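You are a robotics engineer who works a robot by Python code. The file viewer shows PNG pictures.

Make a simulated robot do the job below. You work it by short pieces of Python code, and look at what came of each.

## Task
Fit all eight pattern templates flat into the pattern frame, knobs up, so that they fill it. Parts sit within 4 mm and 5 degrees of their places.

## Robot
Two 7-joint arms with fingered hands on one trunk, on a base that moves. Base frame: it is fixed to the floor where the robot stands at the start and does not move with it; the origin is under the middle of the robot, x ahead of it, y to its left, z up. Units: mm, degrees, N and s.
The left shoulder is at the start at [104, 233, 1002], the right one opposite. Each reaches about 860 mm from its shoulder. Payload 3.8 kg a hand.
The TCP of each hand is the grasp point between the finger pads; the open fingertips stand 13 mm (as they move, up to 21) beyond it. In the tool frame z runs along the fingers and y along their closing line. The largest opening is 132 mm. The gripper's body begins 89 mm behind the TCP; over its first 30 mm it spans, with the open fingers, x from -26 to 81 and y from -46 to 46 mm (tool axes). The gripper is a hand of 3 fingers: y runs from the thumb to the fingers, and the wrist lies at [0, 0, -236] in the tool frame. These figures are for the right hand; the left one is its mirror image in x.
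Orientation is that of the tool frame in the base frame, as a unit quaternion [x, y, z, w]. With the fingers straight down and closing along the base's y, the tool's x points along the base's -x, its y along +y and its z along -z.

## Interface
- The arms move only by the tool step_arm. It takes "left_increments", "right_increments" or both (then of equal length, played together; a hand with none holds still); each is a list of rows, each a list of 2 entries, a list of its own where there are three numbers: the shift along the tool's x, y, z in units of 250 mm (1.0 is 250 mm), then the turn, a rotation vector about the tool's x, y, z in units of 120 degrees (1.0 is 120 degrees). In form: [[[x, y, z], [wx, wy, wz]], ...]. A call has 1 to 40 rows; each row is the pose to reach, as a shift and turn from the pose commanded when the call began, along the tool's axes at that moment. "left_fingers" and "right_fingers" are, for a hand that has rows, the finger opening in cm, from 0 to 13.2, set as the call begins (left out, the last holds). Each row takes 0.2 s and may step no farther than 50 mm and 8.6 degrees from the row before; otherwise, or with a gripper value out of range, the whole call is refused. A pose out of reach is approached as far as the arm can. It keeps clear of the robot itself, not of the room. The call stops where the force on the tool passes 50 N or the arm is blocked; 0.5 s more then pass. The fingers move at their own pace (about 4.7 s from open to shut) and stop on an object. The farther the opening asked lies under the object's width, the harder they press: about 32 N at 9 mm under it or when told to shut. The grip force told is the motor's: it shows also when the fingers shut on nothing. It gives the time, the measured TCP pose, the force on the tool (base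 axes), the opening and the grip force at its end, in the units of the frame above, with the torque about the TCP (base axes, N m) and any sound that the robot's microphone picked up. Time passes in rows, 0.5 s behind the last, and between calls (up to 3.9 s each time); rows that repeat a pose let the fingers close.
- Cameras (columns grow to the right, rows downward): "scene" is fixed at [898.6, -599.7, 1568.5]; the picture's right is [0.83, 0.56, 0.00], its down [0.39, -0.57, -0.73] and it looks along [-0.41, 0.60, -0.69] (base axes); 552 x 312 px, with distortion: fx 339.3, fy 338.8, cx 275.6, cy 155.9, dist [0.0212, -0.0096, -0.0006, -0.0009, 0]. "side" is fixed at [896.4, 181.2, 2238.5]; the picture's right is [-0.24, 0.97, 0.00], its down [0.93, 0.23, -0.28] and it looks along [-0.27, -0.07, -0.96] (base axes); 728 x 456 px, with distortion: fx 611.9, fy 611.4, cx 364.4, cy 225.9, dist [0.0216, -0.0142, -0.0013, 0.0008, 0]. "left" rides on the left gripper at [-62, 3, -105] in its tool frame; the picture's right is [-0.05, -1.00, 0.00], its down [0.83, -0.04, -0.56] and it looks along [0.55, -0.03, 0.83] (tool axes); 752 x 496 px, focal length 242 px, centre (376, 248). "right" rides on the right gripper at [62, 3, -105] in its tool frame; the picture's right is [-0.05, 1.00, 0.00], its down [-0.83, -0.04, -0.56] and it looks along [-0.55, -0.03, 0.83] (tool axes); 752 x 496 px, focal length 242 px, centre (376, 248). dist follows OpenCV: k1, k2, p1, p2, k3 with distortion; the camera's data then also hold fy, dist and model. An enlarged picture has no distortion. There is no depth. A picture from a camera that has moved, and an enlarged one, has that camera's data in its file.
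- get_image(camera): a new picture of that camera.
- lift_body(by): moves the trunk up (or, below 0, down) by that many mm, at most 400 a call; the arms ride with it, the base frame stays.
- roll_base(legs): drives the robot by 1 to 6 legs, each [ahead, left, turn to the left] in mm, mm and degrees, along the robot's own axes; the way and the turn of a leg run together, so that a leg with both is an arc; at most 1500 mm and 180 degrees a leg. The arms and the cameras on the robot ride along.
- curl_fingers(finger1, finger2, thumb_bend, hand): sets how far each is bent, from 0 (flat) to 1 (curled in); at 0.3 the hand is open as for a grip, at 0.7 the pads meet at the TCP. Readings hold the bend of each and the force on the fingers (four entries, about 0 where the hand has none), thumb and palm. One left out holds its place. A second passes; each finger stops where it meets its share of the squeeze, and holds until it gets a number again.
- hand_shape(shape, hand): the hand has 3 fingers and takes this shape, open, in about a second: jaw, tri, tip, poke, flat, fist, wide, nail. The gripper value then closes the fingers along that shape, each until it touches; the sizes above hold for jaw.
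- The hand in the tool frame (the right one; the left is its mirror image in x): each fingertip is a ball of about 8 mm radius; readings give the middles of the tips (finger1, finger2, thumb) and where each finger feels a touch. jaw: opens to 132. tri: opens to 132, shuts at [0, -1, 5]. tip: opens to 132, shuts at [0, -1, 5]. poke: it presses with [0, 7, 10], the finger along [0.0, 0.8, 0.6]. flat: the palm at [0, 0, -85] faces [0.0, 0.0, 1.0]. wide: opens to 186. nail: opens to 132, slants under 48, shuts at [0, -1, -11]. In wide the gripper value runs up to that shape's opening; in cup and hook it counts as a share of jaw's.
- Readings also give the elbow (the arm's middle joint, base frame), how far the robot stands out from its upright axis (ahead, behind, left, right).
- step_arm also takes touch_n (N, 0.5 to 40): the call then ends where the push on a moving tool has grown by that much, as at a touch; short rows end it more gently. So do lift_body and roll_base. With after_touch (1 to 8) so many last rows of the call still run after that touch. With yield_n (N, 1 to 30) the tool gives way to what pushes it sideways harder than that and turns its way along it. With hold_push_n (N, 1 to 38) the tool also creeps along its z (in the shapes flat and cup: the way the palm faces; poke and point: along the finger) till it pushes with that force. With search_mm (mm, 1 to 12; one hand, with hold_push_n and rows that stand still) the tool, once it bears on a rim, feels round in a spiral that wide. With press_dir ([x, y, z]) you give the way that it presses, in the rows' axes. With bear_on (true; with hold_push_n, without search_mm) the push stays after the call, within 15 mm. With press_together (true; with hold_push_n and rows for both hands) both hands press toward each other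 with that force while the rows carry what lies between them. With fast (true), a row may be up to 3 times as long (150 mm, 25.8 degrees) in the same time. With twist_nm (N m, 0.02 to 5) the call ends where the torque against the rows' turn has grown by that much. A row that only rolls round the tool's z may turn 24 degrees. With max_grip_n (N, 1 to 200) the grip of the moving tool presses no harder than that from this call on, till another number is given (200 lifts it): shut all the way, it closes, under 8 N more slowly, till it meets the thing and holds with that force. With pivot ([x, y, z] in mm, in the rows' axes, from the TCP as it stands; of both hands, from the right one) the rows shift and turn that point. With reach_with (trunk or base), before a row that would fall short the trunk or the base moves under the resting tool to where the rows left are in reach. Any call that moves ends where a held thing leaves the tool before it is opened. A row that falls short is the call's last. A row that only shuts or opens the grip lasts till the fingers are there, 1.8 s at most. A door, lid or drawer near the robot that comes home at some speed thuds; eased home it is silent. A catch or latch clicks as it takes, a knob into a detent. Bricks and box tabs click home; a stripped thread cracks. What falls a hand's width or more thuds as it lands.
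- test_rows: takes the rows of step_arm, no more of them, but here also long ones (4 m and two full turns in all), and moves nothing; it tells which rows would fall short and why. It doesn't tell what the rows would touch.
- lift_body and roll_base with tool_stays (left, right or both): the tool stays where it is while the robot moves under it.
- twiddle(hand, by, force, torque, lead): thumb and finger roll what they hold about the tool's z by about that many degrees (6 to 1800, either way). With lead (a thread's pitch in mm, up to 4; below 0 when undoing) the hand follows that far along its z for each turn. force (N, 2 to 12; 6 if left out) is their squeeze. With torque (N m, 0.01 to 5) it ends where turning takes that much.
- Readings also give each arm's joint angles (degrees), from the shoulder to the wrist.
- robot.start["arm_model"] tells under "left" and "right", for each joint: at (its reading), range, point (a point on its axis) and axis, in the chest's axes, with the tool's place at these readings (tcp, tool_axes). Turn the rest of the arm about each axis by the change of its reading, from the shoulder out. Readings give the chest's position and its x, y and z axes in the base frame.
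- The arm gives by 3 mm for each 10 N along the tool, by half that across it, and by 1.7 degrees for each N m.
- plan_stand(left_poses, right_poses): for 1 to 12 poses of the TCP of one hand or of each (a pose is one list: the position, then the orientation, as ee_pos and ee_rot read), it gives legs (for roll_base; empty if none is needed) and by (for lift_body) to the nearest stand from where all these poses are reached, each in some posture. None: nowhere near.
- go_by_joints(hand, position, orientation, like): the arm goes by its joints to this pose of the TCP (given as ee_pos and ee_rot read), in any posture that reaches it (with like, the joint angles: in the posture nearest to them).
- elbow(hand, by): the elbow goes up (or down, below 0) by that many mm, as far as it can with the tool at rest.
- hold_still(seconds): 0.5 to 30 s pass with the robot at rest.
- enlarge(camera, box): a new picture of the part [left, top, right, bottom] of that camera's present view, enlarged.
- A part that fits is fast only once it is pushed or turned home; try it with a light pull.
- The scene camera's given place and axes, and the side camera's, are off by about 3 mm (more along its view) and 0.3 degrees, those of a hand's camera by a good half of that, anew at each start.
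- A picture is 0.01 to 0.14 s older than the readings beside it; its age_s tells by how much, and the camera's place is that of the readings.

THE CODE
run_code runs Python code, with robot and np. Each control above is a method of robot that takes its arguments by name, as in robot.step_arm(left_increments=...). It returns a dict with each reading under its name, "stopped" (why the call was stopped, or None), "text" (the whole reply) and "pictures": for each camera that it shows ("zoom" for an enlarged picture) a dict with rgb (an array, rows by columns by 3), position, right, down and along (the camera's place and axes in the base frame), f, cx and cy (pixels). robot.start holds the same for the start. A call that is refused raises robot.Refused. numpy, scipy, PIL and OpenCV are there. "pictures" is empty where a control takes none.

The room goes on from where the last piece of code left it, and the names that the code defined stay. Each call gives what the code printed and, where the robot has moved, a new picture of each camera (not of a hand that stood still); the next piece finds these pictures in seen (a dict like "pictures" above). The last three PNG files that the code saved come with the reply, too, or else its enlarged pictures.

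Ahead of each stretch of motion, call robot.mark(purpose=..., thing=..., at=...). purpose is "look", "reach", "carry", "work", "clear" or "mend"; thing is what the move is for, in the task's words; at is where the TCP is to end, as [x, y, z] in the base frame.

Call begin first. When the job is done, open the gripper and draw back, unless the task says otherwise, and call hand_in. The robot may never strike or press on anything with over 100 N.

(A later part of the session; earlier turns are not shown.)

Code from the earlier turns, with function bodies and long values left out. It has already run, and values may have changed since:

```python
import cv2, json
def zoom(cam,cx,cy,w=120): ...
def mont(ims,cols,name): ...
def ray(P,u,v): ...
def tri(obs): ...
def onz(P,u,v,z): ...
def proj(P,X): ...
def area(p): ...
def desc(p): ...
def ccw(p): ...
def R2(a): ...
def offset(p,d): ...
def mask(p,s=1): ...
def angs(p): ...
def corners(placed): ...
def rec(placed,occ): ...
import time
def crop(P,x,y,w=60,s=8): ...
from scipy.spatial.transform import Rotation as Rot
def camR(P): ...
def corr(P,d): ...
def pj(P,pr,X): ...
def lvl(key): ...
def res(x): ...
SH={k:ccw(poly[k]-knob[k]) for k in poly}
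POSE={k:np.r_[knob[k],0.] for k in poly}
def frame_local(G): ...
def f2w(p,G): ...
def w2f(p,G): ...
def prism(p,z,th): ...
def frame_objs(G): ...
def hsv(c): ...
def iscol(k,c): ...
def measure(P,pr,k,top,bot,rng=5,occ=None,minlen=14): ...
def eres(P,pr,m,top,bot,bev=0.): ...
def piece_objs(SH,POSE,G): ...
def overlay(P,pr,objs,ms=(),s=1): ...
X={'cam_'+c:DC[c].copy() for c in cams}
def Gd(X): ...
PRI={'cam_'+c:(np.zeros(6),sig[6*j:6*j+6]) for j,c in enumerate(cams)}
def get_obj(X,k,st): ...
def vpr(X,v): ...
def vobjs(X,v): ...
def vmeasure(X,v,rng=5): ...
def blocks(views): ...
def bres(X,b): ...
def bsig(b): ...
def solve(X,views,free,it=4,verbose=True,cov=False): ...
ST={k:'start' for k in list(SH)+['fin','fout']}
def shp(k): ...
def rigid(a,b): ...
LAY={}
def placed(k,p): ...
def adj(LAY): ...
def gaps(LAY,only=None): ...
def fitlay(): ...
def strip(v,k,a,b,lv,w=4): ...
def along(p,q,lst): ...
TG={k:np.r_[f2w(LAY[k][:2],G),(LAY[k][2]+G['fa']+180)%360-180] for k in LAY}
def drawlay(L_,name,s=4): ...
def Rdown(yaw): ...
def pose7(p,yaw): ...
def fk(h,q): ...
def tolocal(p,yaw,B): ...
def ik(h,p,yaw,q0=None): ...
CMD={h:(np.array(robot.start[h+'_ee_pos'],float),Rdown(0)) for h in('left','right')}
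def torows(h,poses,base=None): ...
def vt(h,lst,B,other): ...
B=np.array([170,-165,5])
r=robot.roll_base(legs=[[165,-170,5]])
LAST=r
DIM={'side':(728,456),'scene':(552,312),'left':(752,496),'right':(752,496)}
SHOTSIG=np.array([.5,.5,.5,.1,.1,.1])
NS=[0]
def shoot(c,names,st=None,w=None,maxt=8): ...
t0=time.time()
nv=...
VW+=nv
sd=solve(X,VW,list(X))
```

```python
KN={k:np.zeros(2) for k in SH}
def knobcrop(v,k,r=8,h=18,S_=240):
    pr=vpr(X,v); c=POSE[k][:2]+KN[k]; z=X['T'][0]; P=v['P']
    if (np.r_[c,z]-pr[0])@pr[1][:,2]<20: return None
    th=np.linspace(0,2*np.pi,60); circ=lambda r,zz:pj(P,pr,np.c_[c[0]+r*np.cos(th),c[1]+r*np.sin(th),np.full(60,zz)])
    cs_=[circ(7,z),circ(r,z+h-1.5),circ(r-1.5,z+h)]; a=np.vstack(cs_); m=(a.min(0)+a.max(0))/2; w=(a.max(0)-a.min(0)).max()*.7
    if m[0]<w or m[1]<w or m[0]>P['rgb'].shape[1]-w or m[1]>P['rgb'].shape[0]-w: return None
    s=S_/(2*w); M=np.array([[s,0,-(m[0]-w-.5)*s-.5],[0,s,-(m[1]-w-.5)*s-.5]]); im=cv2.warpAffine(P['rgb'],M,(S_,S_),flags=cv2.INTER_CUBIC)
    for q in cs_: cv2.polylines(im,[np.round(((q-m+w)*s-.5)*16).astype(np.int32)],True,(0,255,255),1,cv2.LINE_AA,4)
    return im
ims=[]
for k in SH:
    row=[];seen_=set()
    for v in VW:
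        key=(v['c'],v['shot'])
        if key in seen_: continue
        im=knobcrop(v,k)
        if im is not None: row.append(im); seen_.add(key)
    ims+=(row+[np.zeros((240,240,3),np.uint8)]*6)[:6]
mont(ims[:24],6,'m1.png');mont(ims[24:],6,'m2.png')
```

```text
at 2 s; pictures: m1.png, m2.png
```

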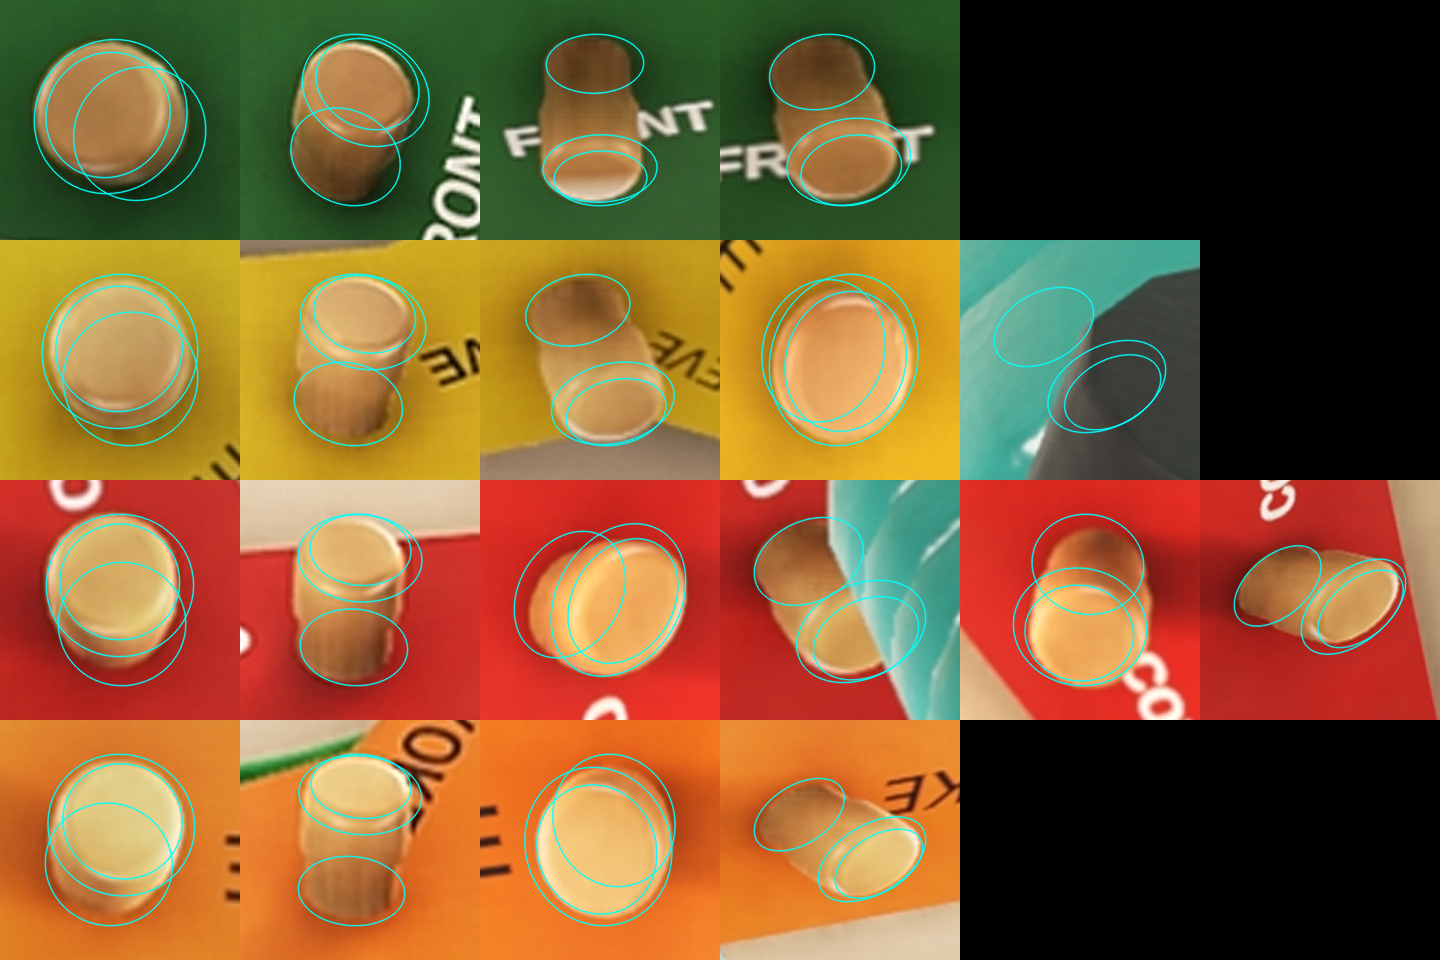

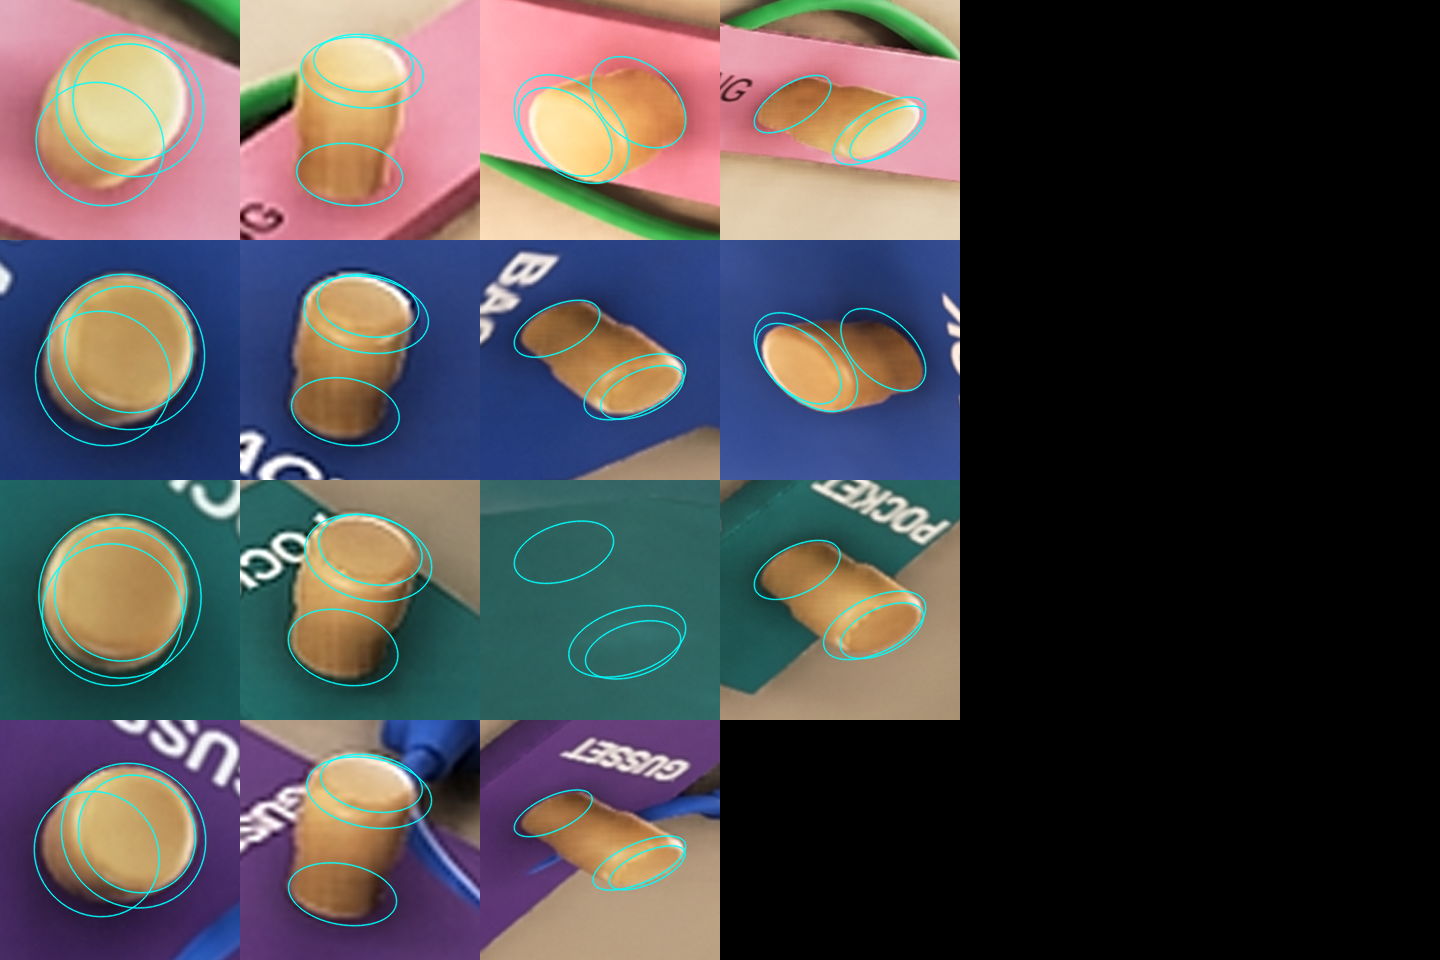

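```python
KN={k:np.array(v) for k,v in dict(front=(-.4,-.8),collar=(-.8,-.7),facing=(-.9,-.6),back=(-.6,-.3),pocket=(-.6,-.5),gusset=(-.6,-.4),sleeve=(-.5,-.2),yoke=(-.3,-.6)).items()}
CMD={'left':(np.array([624.6,61.7,983.1]),Rdown(5)),'right':(np.array([527.6,-254.0,1033.1]),Rdown(5))}
YAW={'left':5.,'right':5.}
def ss(t): t=np.clip(t,0,1); return t*t*(3-2*t)
def trap(t,a=.3):
    t=np.clip(t,0,1); v=1/(1-a)
    return np.where(t<a,v*t*t/(2*a),np.where(t>1-a,1-v*(1-t)**2/(2*a),v*(t-a/2)))
def path(h,p1,yaw1,ztop=None,pre=0,post=0,n=None,R1=None):
    p0,R0=CMD[h]; p1=np.array(p1,float); y0=YAW[h]
    m=int(np.ceil(max(np.linalg.norm((p1-p0)[:2])/43,abs(yaw1-y0)/7.8,3)/.7)); 
    if n: m=max(m,n-pre-post)
    N=m+pre+post; out=[]; R1=R1 or Rdown(yaw1)
    e0=(Rdown(y0).inv()*R0).as_rotvec(); e1=(Rdown(yaw1).inv()*R1).as_rotvec()
    for i in range(1,N+1):
        s=float(trap((i-pre)/m)); p=p0+(p1-p0)*s
        if ztop is None: p[2]=p0[2]+(p1[2]-p0[2])*ss(i/N)
        else:
            a=min(pre+3,N/2);b=min(post+4,N/2); p[2]=p0[2]+(ztop-p0[2])*ss(i/a)+(p1[2]-ztop)*ss((i-N+b)/b)
        out.append((p,Rdown(y0+(yaw1-y0)*s)*Rot.from_rotvec(e0+(e1-e0)*s)))
    return out
def yawof(R,near=0):
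    y=R.apply([0,1,0]); a=np.degrees(np.arctan2(-y[0],y[1])); return near+(a-near+180)%360-180
def meas(h,r=None):
    r=r or LAST; return np.array(r[h+'_ee_pos'],float),Rot.from_quat(r[h+'_ee_rot'])
def go(paths,**kw):
    global LAST
    r=robot.step_arm(**{h+'_increments':torows(h,p) for h,p in paths.items()},**kw); LAST=r
    for h,p in paths.items():
        for q in p: YAW[h]=yawof(q[1],YAW[h])
        CMD[h]=(p[-1][0].copy(),p[-1][1]); mp,mR=meas(h,r)
        print(h,'cmd',CMD[h][0],'err',mp-CMD[h][0],(mR*CMD[h][1].inv()).as_rotvec(degrees=True),'F',r[h+'_force'],'T',r[h+'_ft_torque'],'gap',r[h+'_finger_gap'],'grip',r[h+'_grasp_force'],'\n   tips',r[h+'_fingertips'],r[h+'_finger forces'],'q',r[h+'_joint angles'])
    print('t',r['time_s'],'stopped',r['stopped'],[l for l in r['text'].split('\n') if 'sound' in l or 'heard' in l or 'touch' in l])
    return r
def grasp_xy(k,yaw,off=(0,2.4)): return POSE[k][:2]+KN[k]-Rdown(yaw).apply([off[0],off[1],0])[:2]
pr_=np.r_[grasp_xy('collar',-40),834]; pl_=np.r_[grasp_xy('back',45),850]
P_={'right':path('right',pr_,-40,post=2,n=18),'left':path('left',pl_,45,post=4,n=18)}
print(robot.test_rows(**{h+'_increments':torows(h,p) for h,p in P_.items()})['text'])
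robot.mark(purpose='reach',thing='collar template',at=pr_.tolist())
r=go(P_,left_fingers=2.6,right_fingers=2.6)
```

```text
every row is in reach
left fingertips at the last pose, as now bent (base frame): [[568.0, 395.0, 845.0], [551.0, 378.0, 845.0], [665.0, 281.0, 846.0]]
right fingertips at the last pose, as now bent (base frame): [[567.0, 132.0, 829.0], [586.0, 117.0, 829.0], [481.0, 10.0, 830.0]]
right cmd [527.89  68.59 834.  ] err [ 1.01 -0.69 -0.1 ] [-0.04 -0.11  0.12] F [0.6, -0.1, 0.3] T [0.02, -0.02, 0.03] gap 25.9 grip 0.1 
   tips [[12.0, 20.9, 5.8], [-11.6, 21.1, 5.3], [-0.6, -21.3, 4.2]] [0.0, 0.1, 0.0, 0.0, 0.0, 0.1] q [142.3, 12.2, -82.9, 80.1, 107.7, -83.9, 51.9]
left cmd [611.59 334.97 850.  ] err [ 0.61 -1.17  0.1 ] [-0.04  0.11 -0.18] F [0.5, -0.3, -0.1] T [0.0, 0.0, -0.02] gap 27.0 grip 0.0 
   tips [[-11.7, 21.1, 5.4], [12.0, 20.6, 5.1], [0.1, -21.9, 3.6]] [0.0, 0.0, 0.0, 0.0, 0.0, 0.0] q [108.6, 104.7, -70.9, 98.6, -75.9, 91.0, -29.0]
t 6.2 stopped None []
at 6 s; pictures: scene, right, left, side
```

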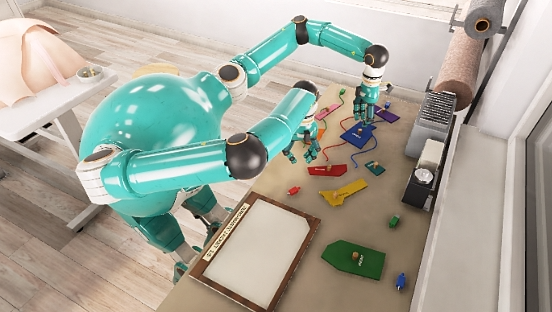

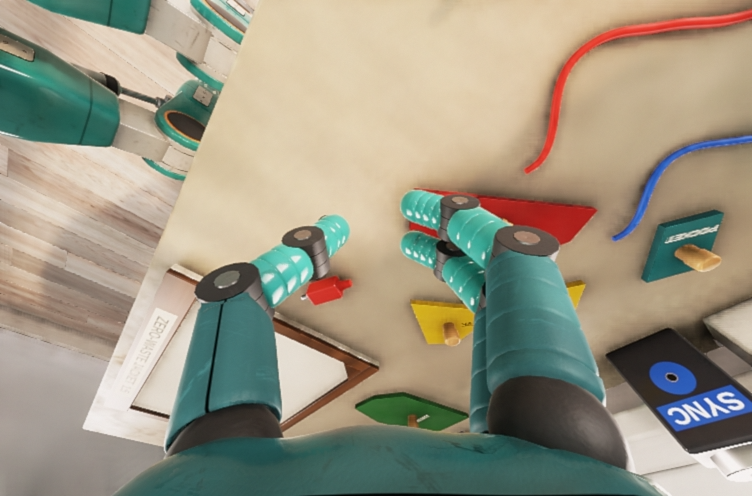

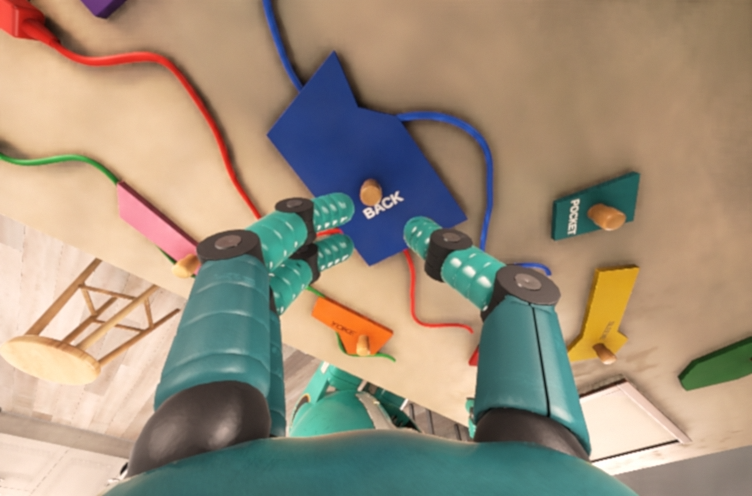

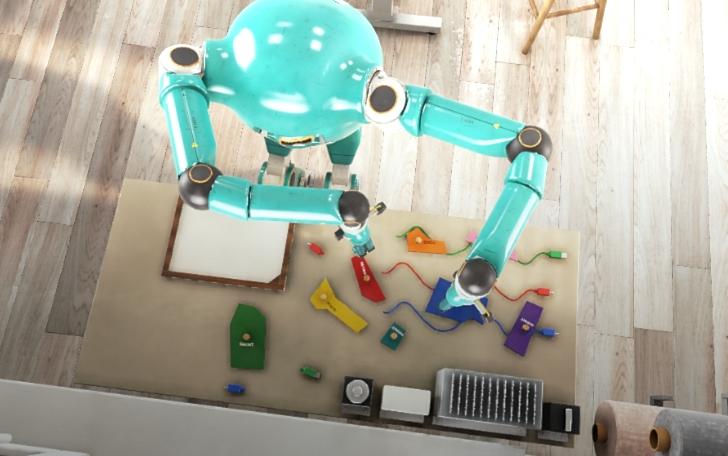

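```python
print(r['text'])
st=dict(ST); del st['collar']
nv=shoot('left',['back','pocket','sleeve','yoke','facing'],st=st,w=220,maxt=6)+shoot('right',['fout','front','sleeve','pocket'],st=st,w=220,maxt=6)
shots=sorted({v['shot'] for v in nv})
for rng in (20,8,4):
    for v in nv: vmeasure(X,v,rng)
    sd=solve(X,nv,shots); print([(s,X[s]) for s in shots])
a=zoom('side',365,260,160);b=zoom('scene',320,160,92)
mont([a['rgb'],b['rgb']],2,'m2.png')
mont([overlay(v['P'],vpr(X,v),vobjs(X,v),v['ms']) for v in nv[:2]+nv[6:10]],2,'m1.png')
for p,R in P_['right']: print(p,yawof(R))
```

```text
time_s: 6.2
left_ee_pos: [612.2, 333.8, 850.1]
left_ee_rot: [-0.381, 0.924, 0.0, -0.001]
left_force: [0.5, -0.3, -0.1]
left_ft_torque: [0.0, 0.0, -0.02]
left_finger_gap: 27.0
left_grasp_force: 0.0
left_shape: jaw
left_bend: [0.62, 0.62, 0.62]
left_finger forces: [0.0, 0.0, 0.0, 0.0, 0.0, 0.0]
left_fingertips: [[-11.7, 21.1, 5.4], [12.0, 20.6, 5.1], [0.1, -21.9, 3.6]]
left_joint angles: [108.6, 104.7, -70.9, 98.6, -75.9, 91.0, -29.0]
left_elbow: [320.2, 389.6, 1073.3]
right_ee_pos: [528.9, 67.9, 833.9]
right_ee_rot: [0.341, 0.94, 0.0, 0.001]
right_force: [0.6, -0.1, 0.3]
right_ft_torque: [0.02, -0.02, 0.03]
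right_finger_gap: 25.9
right_grasp_force: 0.1
right_shape: jaw
right_bend: [0.62, 0.62, 0.62]
right_finger forces: [0.0, 0.1, 0.0, 0.0, 0.0, 0.1]
right_fingertips: [[12.0, 20.9, 5.8], [-11.6, 21.1, 5.3], [-0.6, -21.3, 4.2]]
right_joint angles: [142.3, 12.2, -82.9, 80.1, 107.7, -83.9, 51.9]
right_elbow: [561.8, -229.3, 1094.9]
left joints allow a turn about the tool's z of: [140.0, -200.0]
right joints allow a turn about the tool's z of: [140.0, -220.0]
trunk travel left (down, up): [-294.0, 188.0]
robot x, y, heading: [173.0, -156.0, 5.1]
stands out: [556.0, 291.0, 605.0, 310.0]
chest position: [224.9, -155.8, 996.0]
chest axes: [[0.8368, 0.0724, -0.5427], [-0.0862, 0.9963, 0.0], [0.5407, 0.0468, 0.8399]]
n 150 med 0.37 p90 10.0 step 0.026
[('left3', array([-0.24,  0.8 , -1.16,  0.08, -0.02, -0.18])), ('right4', array([ 0.21,  1.84, -0.22, -0.1 , -0.05,  0.08]))]
n 152 med 0.28 p90 0.9 step 0.001
[('left3', array([-0.23,  0.86, -1.17,  0.09, -0.02, -0.17])), ('right4', array([ 0.21,  1.85, -0.2 , -0.1 , -0.05,  0.08]))]
n 152 med 0.28 p90 0.77 step 0.0
[('left3', array([-0.22,  0.85, -1.17,  0.08, -0.03, -0.17])), ('right4', array([ 0.21,  1.87, -0.2 , -0.1 , -0.05,  0.08]))]
[ 527.6  -251.   1031.32] 4.581473214285722
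[ 527.61 -242.   1026.27] 3.325892857142861
[ 527.62 -227.   1018.35] 1.2332589285714164
[ 527.64 -206.   1007.97] -1.6964285714285836
[ 527.67 -179.11  995.55] -5.446428571428584
[ 527.69 -150.31  981.48] -9.464285714285722
[ 527.72 -121.51  966.19] -13.482142857142861
[527.75 -92.71 950.07] -17.5
[527.77 -63.9  933.55] -21.51785714285714
[527.8  -35.1  917.03] -25.535714285714278
[527.82  -6.3  900.91] -29.553571428571416
[527.85  20.58 885.62] -33.303571428571445
[527.87  41.59 871.55] -36.233258928571445
[527.88  56.59 859.13] -38.32589285714286
[527.89  65.59 848.75] -39.58147321428572
[527.89  68.59 840.83] -40.0
[527.89  68.59 835.78] -40.0
[527.89  68.59 834.  ] -40.0
at 6 s; pictures: m2.png, m1.png
```

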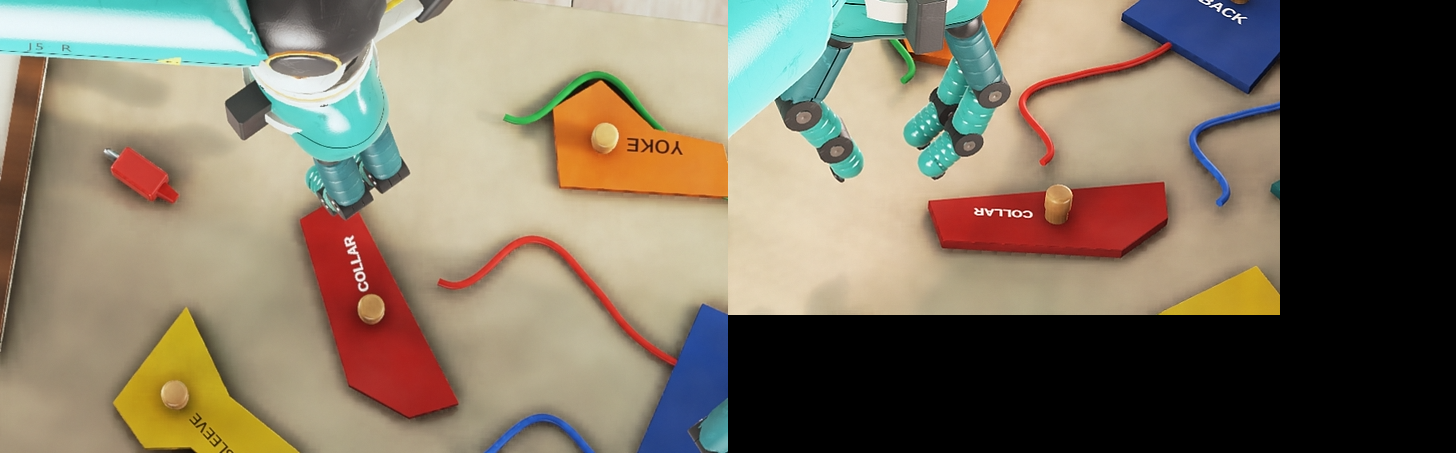

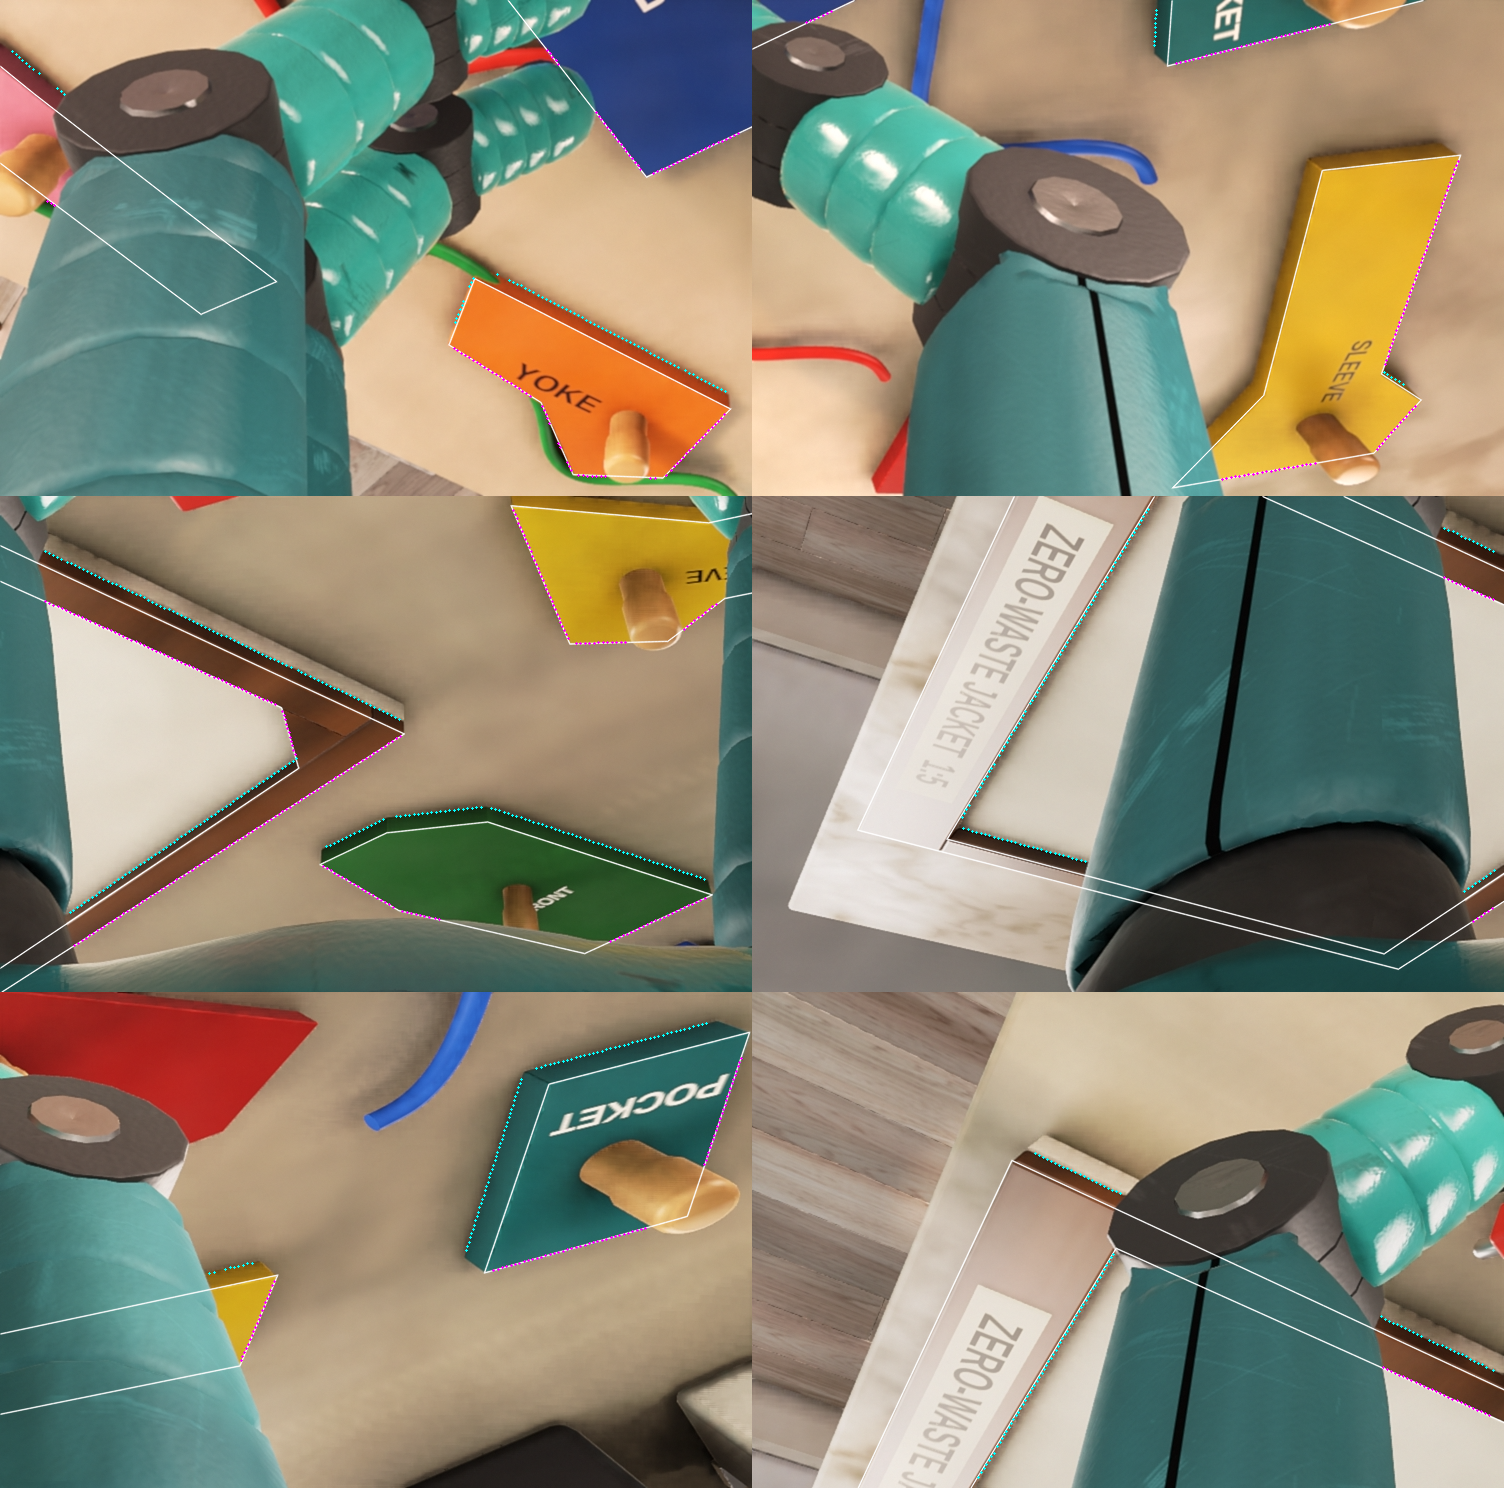

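```python
_get0=get_obj
def get_obj(X,k,st):
    if st!='start' and st[0]=='table':
        p=X[st[1]]; return prism(X['sh_'+k].reshape(-1,2)@R2(p[2]).T+p[:2],*X['T'])
    return _get0(X,k,st)
def onz2(c,P,u,v,z):
    pr=corr(P,X['cam_'+c]); d=pr[1]@np.array([(u-P['cx'])/P['f'],(v-P['cy'])/P['f'],1]); return pr[0]+d*(z-pr[0][2])/d[2]
p=onz2('side',a,371,307,804.8); print(p)
X['collar_t1']=np.r_[p[:2]-KN['collar'],0.]; ST['collar']=('table','collar_t1')
for v in nv: v['st']=dict(ST)
nv2=shoot('side',['collar'])+shoot('scene',['collar'])
for rng in(10,4):
    for v in nv2: vmeasure(X,v,rng)
    solve(X,nv2,['collar_t1']); print(X['collar_t1'])
for v in nv: vmeasure(X,v,4)
VW+=nv+nv2
sd=solve(X,VW,list(X))
for k in X:
    if not k.startswith('sh_'): print(k,X[k],sd[k])
```

```text
[605.95 114.83 804.8 ]
n 20 med 0.12 p90 0.3 step 0.001
[606.52 116.11   0.09]
n 20 med 0.13 p90 0.3 step 0.0
[606.53 116.12   0.09]
n 1100 med 0.15 p90 0.46 step 0.028
cam_side [ 1.6   0.14  3.36  0.31 -0.09 -0.  ] [0.81 1.06 1.22 0.04 0.03 0.04]
cam_scene [-0.06  1.42  1.7  -0.3  -0.4   0.  ] [0.63 0.78 0.94 0.02 0.03 0.03]
cam_left [-0.82 -0.37 -0.53  0.03 -0.09 -0.09] [0.34 0.6  0.83 0.05 0.06 0.06]
cam_right [-0.82  0.72 -1.19 -0.12 -0.12  0.12] [0.41 0.63 0.84 0.05 0.06 0.06]
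G [ 699.81 -354.83   96.63  791.34    4.88  270.67  180.83   25.82   25.93   13.61   27.73    0.88] [0.41 0.43 0.04 0.99 0.22 0.21 0.15 0.21 0.2  0.07 0.08 0.21]
T [786.24   5.51] [0.99 0.04]
bias [-0.05  0.08  0.04 -0.11] [0.06 0.05 0.1  0.07]
left0 [-0.1  -0.75  0.91  0.03  0.03  0.  ] [0.31 0.33 0.3  0.06 0.05 0.05]
right0 [-0.1  -0.77 -0.52 -0.   -0.05 -0.05] [0.31 0.31 0.31 0.05 0.05 0.05]
left1 [ 0.08  0.14 -0.14 -0.08 -0.07  0.06] [0.3  0.31 0.3  0.06 0.05 0.05]
right2 [-0.22 -0.3   0.55 -0.02  0.01  0.08] [0.32 0.32 0.3  0.05 0.05 0.05]
left3 [-0.13  0.54 -0.82  0.08 -0.02 -0.13] [0.32 0.33 0.3  0.06 0.05 0.05]
right4 [ 0.18  1.19 -0.13 -0.06 -0.04  0.06] [0.33 0.31 0.33 0.05 0.05 0.05]
collar_t1 [606.53 116.09   0.11] [0.08 0.08 0.08]
at 6 s; pictures: 099_zoom.png, 101_zoom.png
```

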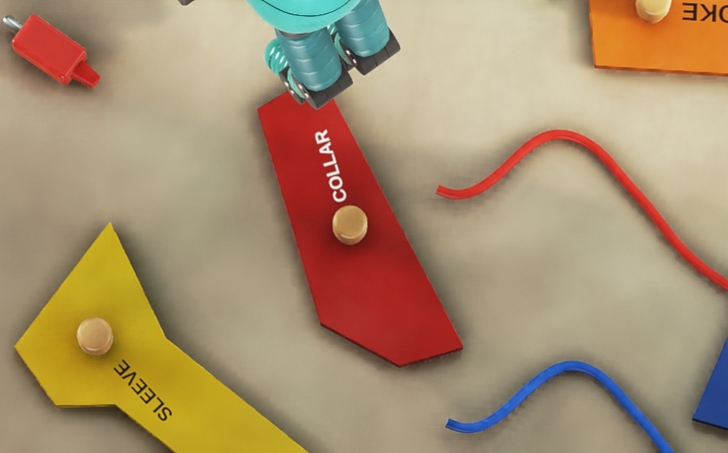

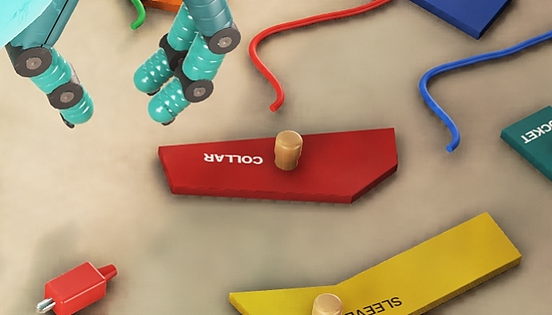

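```python
def tcp_vis(h,v,rd=None):
    mp,mR=meas(h,rd); P=v['P']; p0,R0=corr(P,X['cam_'+h]); p1,R1=vpr(X,v); D=R1@R0.T
    return p1+D@(mp-p0),Rot.from_matrix(D)*mR
for h,v in(('left',nv[0]),('right',nv[-1])):
    p,R=tcp_vis(h,v); print(h,p-CMD[h][0],(R*CMD[h][1].inv()).as_rotvec(degrees=True))
CMD['right']=(CMD['right'][0]+[1.4,-.9,.5],CMD['right'][1]); CMD['left']=(CMD['left'][0]+[.6,-1.0,.6],CMD['left'][1])
def knob_w(k):
    st=ST[k]
    if st=='start': return POSE[k][:2]+KN[k]
    p=X[st[1]]
    if st[0]=='table': return p[:2]+R2(p[2])@KN[k]
    return f2w(p[:2]+R2(p[2])@KN[k],Gd(X))
def grasp_xy(k,yaw,off=(0,2.4)): return knob_w(k)-Rdown(yaw).apply([off[0],off[1],0])[:2]
pg=np.r_[grasp_xy('collar',-40),804.0]
P_={'right':path('right',pg,-40,ztop=835,post=3,n=8)}
for p,R in P_['right']: print(p)
t=robot.test_rows(right_increments=torows('right',P_['right']))['text'];print(t)
if t.startswith('every'):
    robot.mark(purpose='reach',thing='collar template',at=pg.tolist())
    r=go(P_)
```

```text
left [ 0.57 -0.93  1.  ] [ 0.07  0.12 -0.09]
right [ 1.84 -1.32  0.74] [-0.08 -0.15  0.05]
[536.42  72.06 834.63]
[556.04  84.07 834.87]
[577.44  97.17 835.  ]
[597.05 109.18 835.  ]
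[604.18 113.55 830.16]
[604.18 113.55 819.5 ]
[604.18 113.55 808.84]
[604.18 113.55 804.  ]
every row is in reach
right fingertips at the last pose, as now bent (base frame): [[608.0, 137.0, 799.0], [626.0, 122.0, 799.0], [590.0, 97.0, 800.0]]
right cmd [604.18 113.55 804.  ] err [-0.68 -0.45 -0.1 ] [-0.04 -0.11  0.12] F [0.7, 0.4, -0.2] T [0.02, 0.01, 0.02] gap 26.0 grip 0.0 
   tips [[12.0, 20.9, 5.8], [-11.6, 21.1, 5.3], [-0.6, -21.3, 4.2]] [0.0, 0.0, 0.0, 0.0, 0.0, 0.0] q [138.7, 0.4, -85.3, 49.8, 105.8, -86.0, 32.7]
t 8.4 stopped None []
at 8 s; pictures: scene, right, side
```

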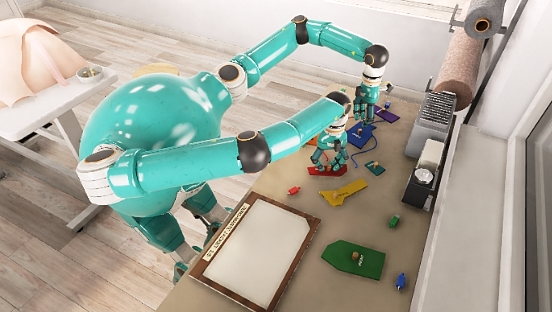

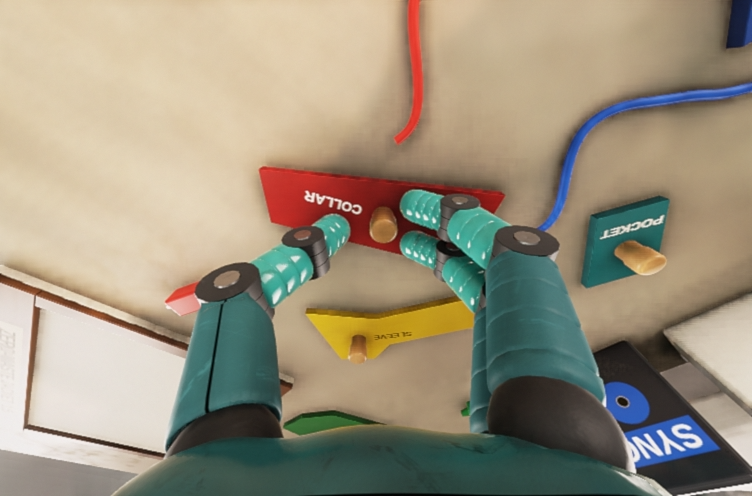

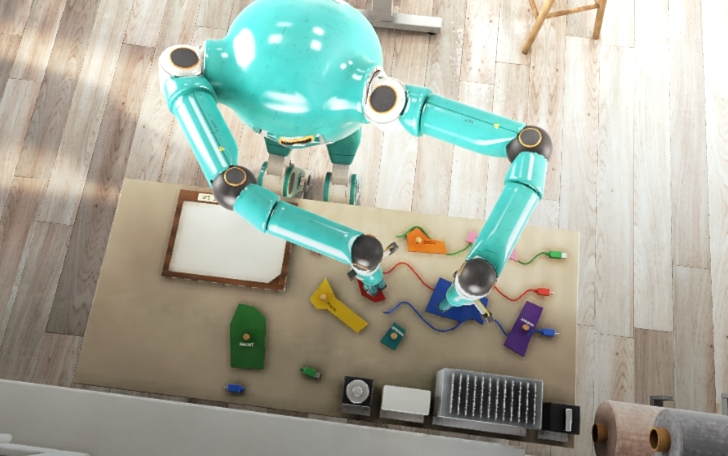

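```python
def locate(h,names,free=(),extra=(),w=220,maxt=5,rngs=(16,6,4),show=None):
    nv=shoot(h,names,w=w,maxt=maxt); al=nv+list(extra)
    for rng in rngs:
        for v in al: vmeasure(X,v,rng if v['c']==h else max(3,rng//2))
        sd=solve(X,al,[nv[0]['shot']]+list(free),verbose=rng==rngs[-1])
    p,R=tcp_vis(h,nv[0]); print('shot',X[nv[0]['shot']],'vis-cmd',p-CMD[h][0],(R*CMD[h][1].inv()).as_rotvec(degrees=True))
    for f in free: print(f,X[f],'sd',sd[f])
    if show: mont([overlay(v['P'],vpr(X,v),vobjs(X,v),v['ms']) for v in (nv[:6-min(2,len(extra))]+list(extra)[:2])],2,show)
    return al,p,R
nv,p,R=locate('right',['collar','pocket','sleeve'])
VW+=nv
print('knob in tool',R.inv().apply(np.r_[knob_w('collar'),X['T'][0]]-p))
robot.mark(purpose='reach',thing='collar template',at=CMD['right'][0].tolist())
r=go({'right':[CMD['right']]},right_fingers=0,max_grip_n=10)
a=zoom('right',380,220,160);b=zoom('scene',328,165,60)
mont([a['rgb'],b['rgb']],2,'m1.png')
```

```text
n 32 med 0.11 p90 0.34 step 0.0
shot [-0.87  0.61  0.95  0.04  0.04 -0.04] vis-cmd [-0.52 -1.68 -0.59] [-0.   -0.09  0.17]
knob in tool [ 0.69  4.01 17.17]
right cmd [604.18 113.55 804.  ] err [-0.58 -0.55  0.2 ] [-0.04 -0.11 -0.13] F [0.5, 0.2, -0.5] T [-0.02, 0.05, -0.01] gap 4.1 grip 9.9 
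   tips [[12.4, 8.9, 4.7], [-11.6, 8.4, 3.5], [-0.5, -8.2, 3.8]] [5.7, 5.4, 0.0, 0.0, 8.2, 0.1] q [138.7, 0.5, -85.3, 49.8, 105.8, -86.0, 32.7]
t 10.0 stopped None ['right_touch: [[7.8, 5.6, 5.2], [-6.0, 6.0, 4.8], [-0.2, -2.3, 4.1]]']
at 10 s; pictures: scene, right, side, m1.png
```

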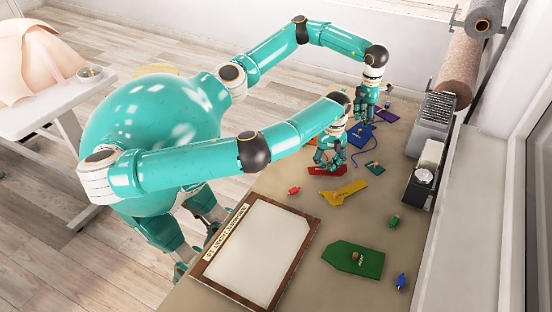

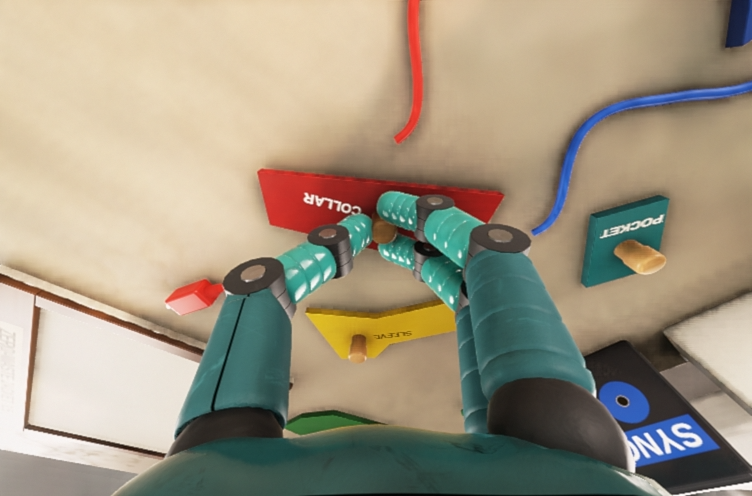

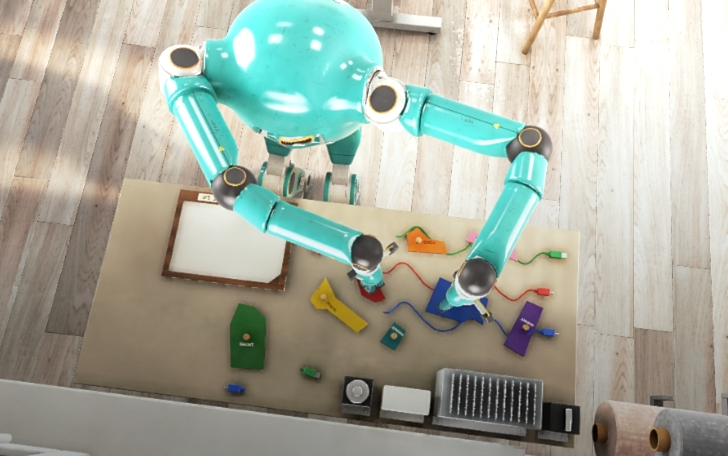

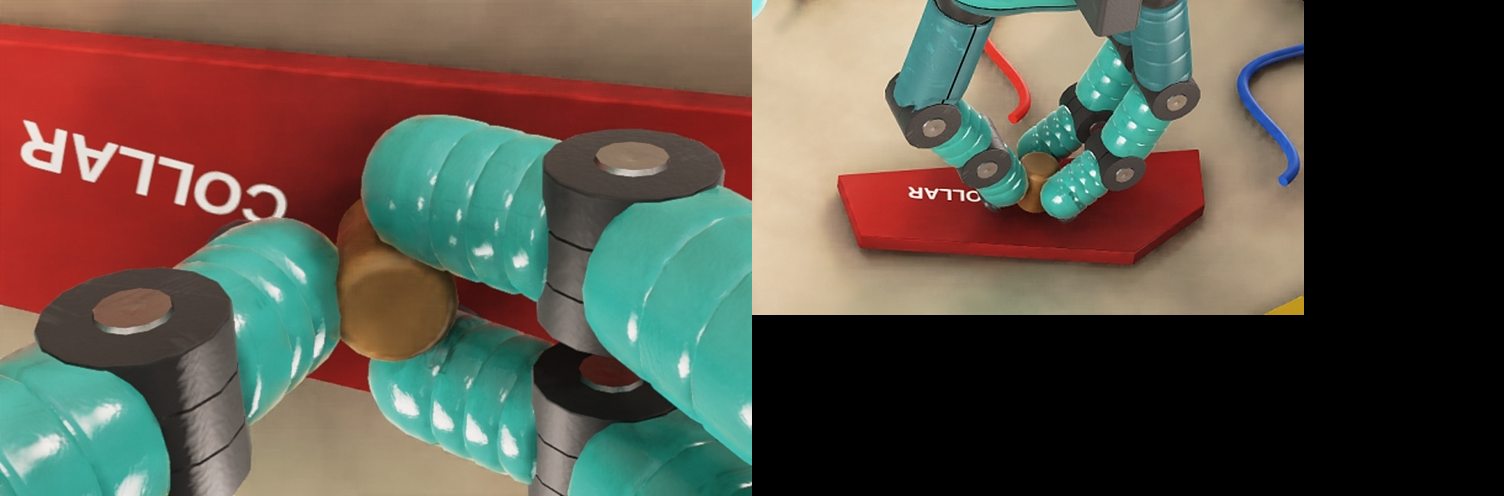

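```python
def R6(p): return Rot.from_rotvec([p[3],p[4],0],degrees=True)*Rot.from_euler('z',p[5],degrees=True)
def to6(t,R):
    z=R.apply([0,0,1]); ax=np.cross([0,0,1],z); n=np.linalg.norm(ax); rv=ax/n*np.arcsin(n) if n>1e-9 else ax
    y=(Rot.from_rotvec(rv).inv()*R).as_rotvec(degrees=True)[2]; return np.r_[t,np.degrees(rv[:2]),y]
NK=[0]
def newstate(k,typ,val,sg=None):
    NK[0]+=1; key=f'{k}_{typ}{NK[0]}'; X[key]=np.array(val,float); ST[k]=(typ,key)
    PRI[key]=(X[key].copy(),np.array(sg if sg is not None else ([5,5,3,3,3,5] if typ=='free' else [5,5,5]),float)); return key
def pose6(k):
    st=ST[k]
    if st=='start': return np.r_[POSE[k][:2],X['T'][0],0,0,0]
    p=X[st[1]]; g=Gd(X)
    if st[0]=='table': return np.r_[p[:2],X['T'][0],0,0,p[2]]
    if st[0]=='flat': return np.r_[f2w(p[:2],g),g['zf']-g['fh']+g['th'],0,0,p[2]+g['fa']]
    return p.copy()
HOLD={}
def sethold(h,k):
    p=pose6(k); c,R=CMD[h]; HOLD[h]=(R.inv().apply(p[:3]-c),R.inv()*R6(p))
def predict(h):
    c,R=CMD[h]; return to6(c+R.apply(HOLD[h][0]),R*HOLD[h][1])
def tcp_for(h,lay,dz,level=True):
    g=Gd(X); t=np.r_[f2w(np.array(lay[:2]),g),g['zf']-g['fh']+g['th']+dz]; Rp=Rot.from_euler('z',lay[2]+g['fa'],degrees=True)
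    R=Rp*HOLD[h][1].inv()
    if not level: R=Rdown(yawof(R))
    return t-R.apply(HOLD[h][0]),R
def inframe(k):
    p=pose6(k); g=Gd(X); return np.r_[w2f(p[:2],g),LAY[k][2]+(p[5]-g['fa']-LAY[k][2]+180)%360-180],p[2]-(g['zf']-g['fh']+g['th']),p[3:5]
sd=solve(X,VW,list(X)); fitlay()
key=newstate('collar','free',pose6('collar'))
nv,p,R=locate('right',['collar','pocket','sleeve'],free=[key],show='m1.png')
sethold('right','collar'); print(HOLD['right'][0])
BIAS=dict(collar=(.4,-.4),back=(.4,-.15),sleeve=(.8,-.15),gusset=(-.4,-.4),pocket=(-.4,-.2),yoke=(-.8,-.4),facing=(-.8,-.1),front=(0,0))
pt,Rt=tcp_for('right',LAY['collar']+[-1.5,1.5,0],13,level=False)
P_={'right':path('right',pt,yawof(Rt,30),ztop=850,pre=3,post=1)}
print(pt,yawof(Rt),len(P_['right']))
for p,R in P_['right']: print(p,round(yawof(R),1))
```

```text
n 1132 med 0.15 p90 0.46 step 0.009
gap [0.83 0.95]
n 32 med 0.08 p90 0.23 step 0.0
shot [-0.26  0.16  0.48 -0.03 -0.03  0.02] vis-cmd [-0.47 -1.1  -0.08] [-0.07 -0.12 -0.17]
collar_free1 [606.79 115.83 787.24  -1.04   0.37   0.16] sd [0.11 0.16 0.1  0.2  0.25 0.12]
[-0.53  3.42 16.76]
[ 651.7  -152.05  821.73] 26.453126207417426 17
[604.18 113.55 807.41] -40.0
[604.18 113.55 815.93] -40.0
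[604.18 113.55 827.  ] -40.0
[604.85 109.81 838.07] -39.1
[606.86  98.58 846.59] -36.3
[610.21  79.87 850.  ] -31.6
[614.89  53.72 850.  ] -25.0
[620.11  24.53 850.  ] -17.7
[625.33  -4.66 850.  ] -10.4
[630.55 -33.84 850.  ] -3.1
[635.77 -63.03 850.  ] 4.2
[641.   -92.22 850.  ] 11.5
[ 645.67 -118.37  847.06] 18.0
[ 649.02 -137.08  840.05] 22.7
[ 651.03 -148.31  831.68] 25.5
[ 651.7  -152.05  824.67] 26.5
[ 651.7  -152.05  821.73] 26.5
at 10 s; pictures: m1.png
```

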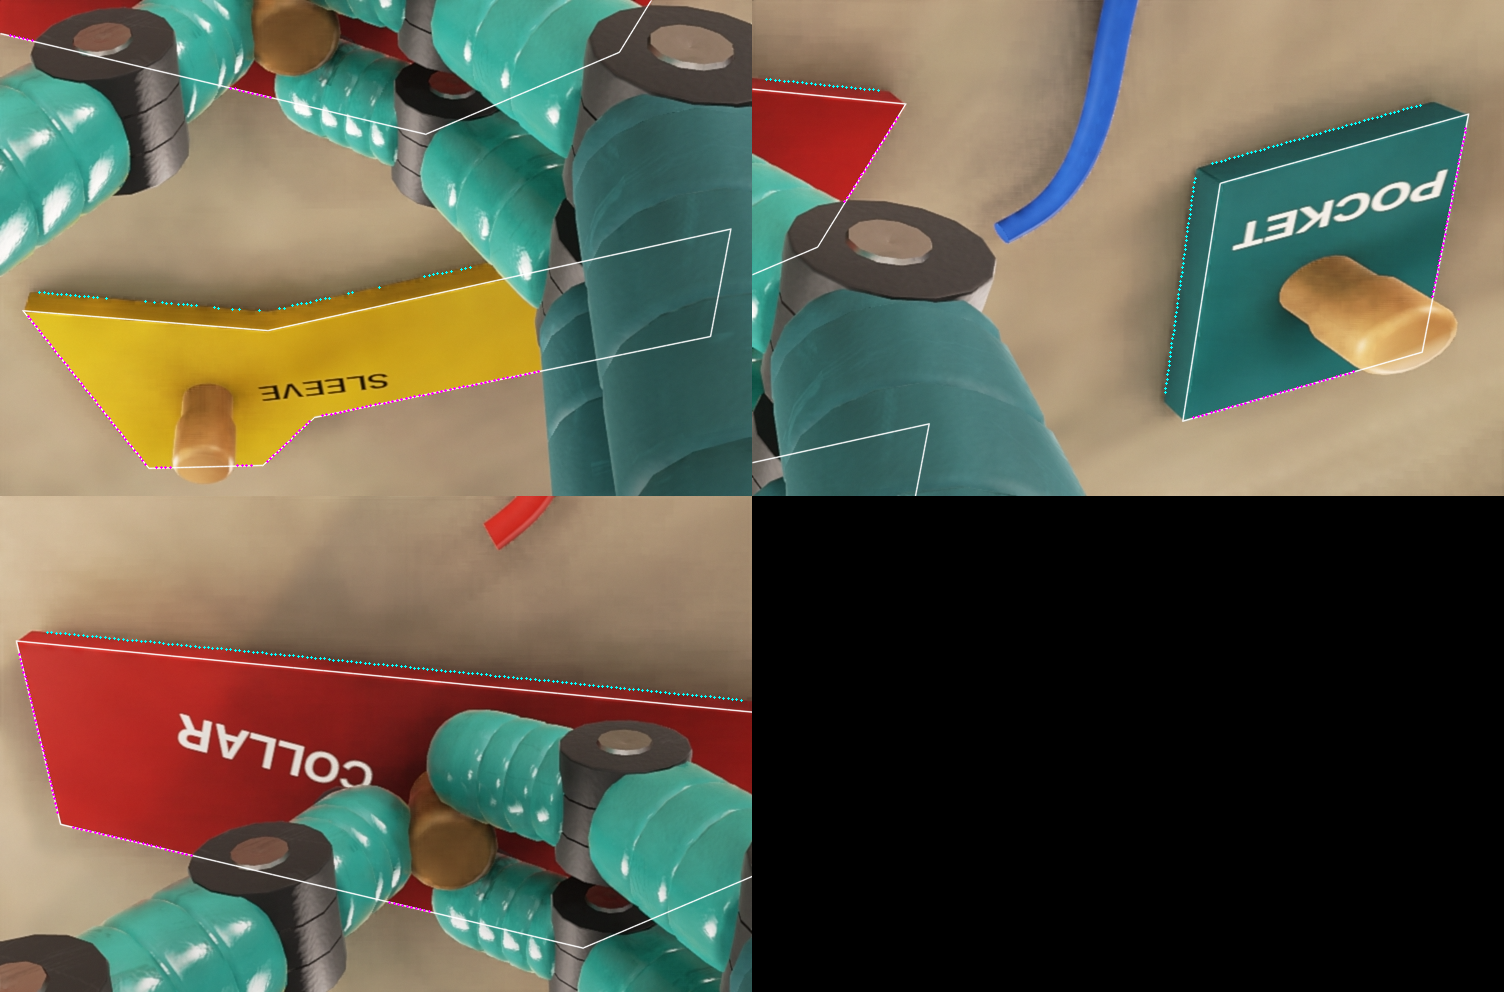

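```python
robot.mark(purpose='carry',thing='collar template',at=pt.tolist())
r=go(P_)
def hoverlook(h,k,others=(),show='m1.png'):
    key=newstate(k,'free',predict(h))
    ex=shoot('scene',[k],maxt=2)+shoot('side',[k],maxt=2)
    nv,p,R=locate(h,[k,'fin']+list(others),free=[key],extra=ex,maxt=7,rngs=(20,8,4),show=show)
    sethold(h,k); q,dz,tl=inframe(k); print('in frame: off',q-LAY[k],'dz',round(dz,2),'tilt',tl,'hold',HOLD[h][0])
    return nv
nv=hoverlook('right','collar')
```

```text
right cmd [ 651.7  -152.05  821.73] err [ 1.2  -1.25  0.57] [-0.14 -0.39  0.15] F [-0.7, -0.2, 0.6] T [-0.03, 0.0, -0.01] gap 3.6 grip 10.2 
   tips [[12.4, 8.9, 4.7], [-11.6, 8.4, 3.5], [-0.5, -8.2, 3.8]] [5.8, 5.4, 0.0, 0.1, 8.3, 0.0] q [128.1, 50.1, -79.8, 103.5, 100.5, -87.7, -30.2]
t 13.8 stopped None ['right_touch: [[6.6, 6.9, 4.3], [-6.9, 6.1, 4.9], [0.8, -2.1, 4.2]]']
n 48 med 0.14 p90 0.35 step 0.0
shot [ 0.2  -1.16 -0.28  0.01  0.07  0.09] vis-cmd [ 0.01 -1.38  0.14] [-0.05 -0.34  0.11]
collar_free2 [ 650.11 -149.85  805.46   -1.17   -1.97   66.58] sd [0.05 0.07 0.07 0.12 0.19 0.05]
in frame: off [-2.53  2.16 -0.04] dz 13.49 tilt [-1.17 -1.97] hold [ 0.44  2.68 16.27]
at 14 s; pictures: scene, right, side, m1.png
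```

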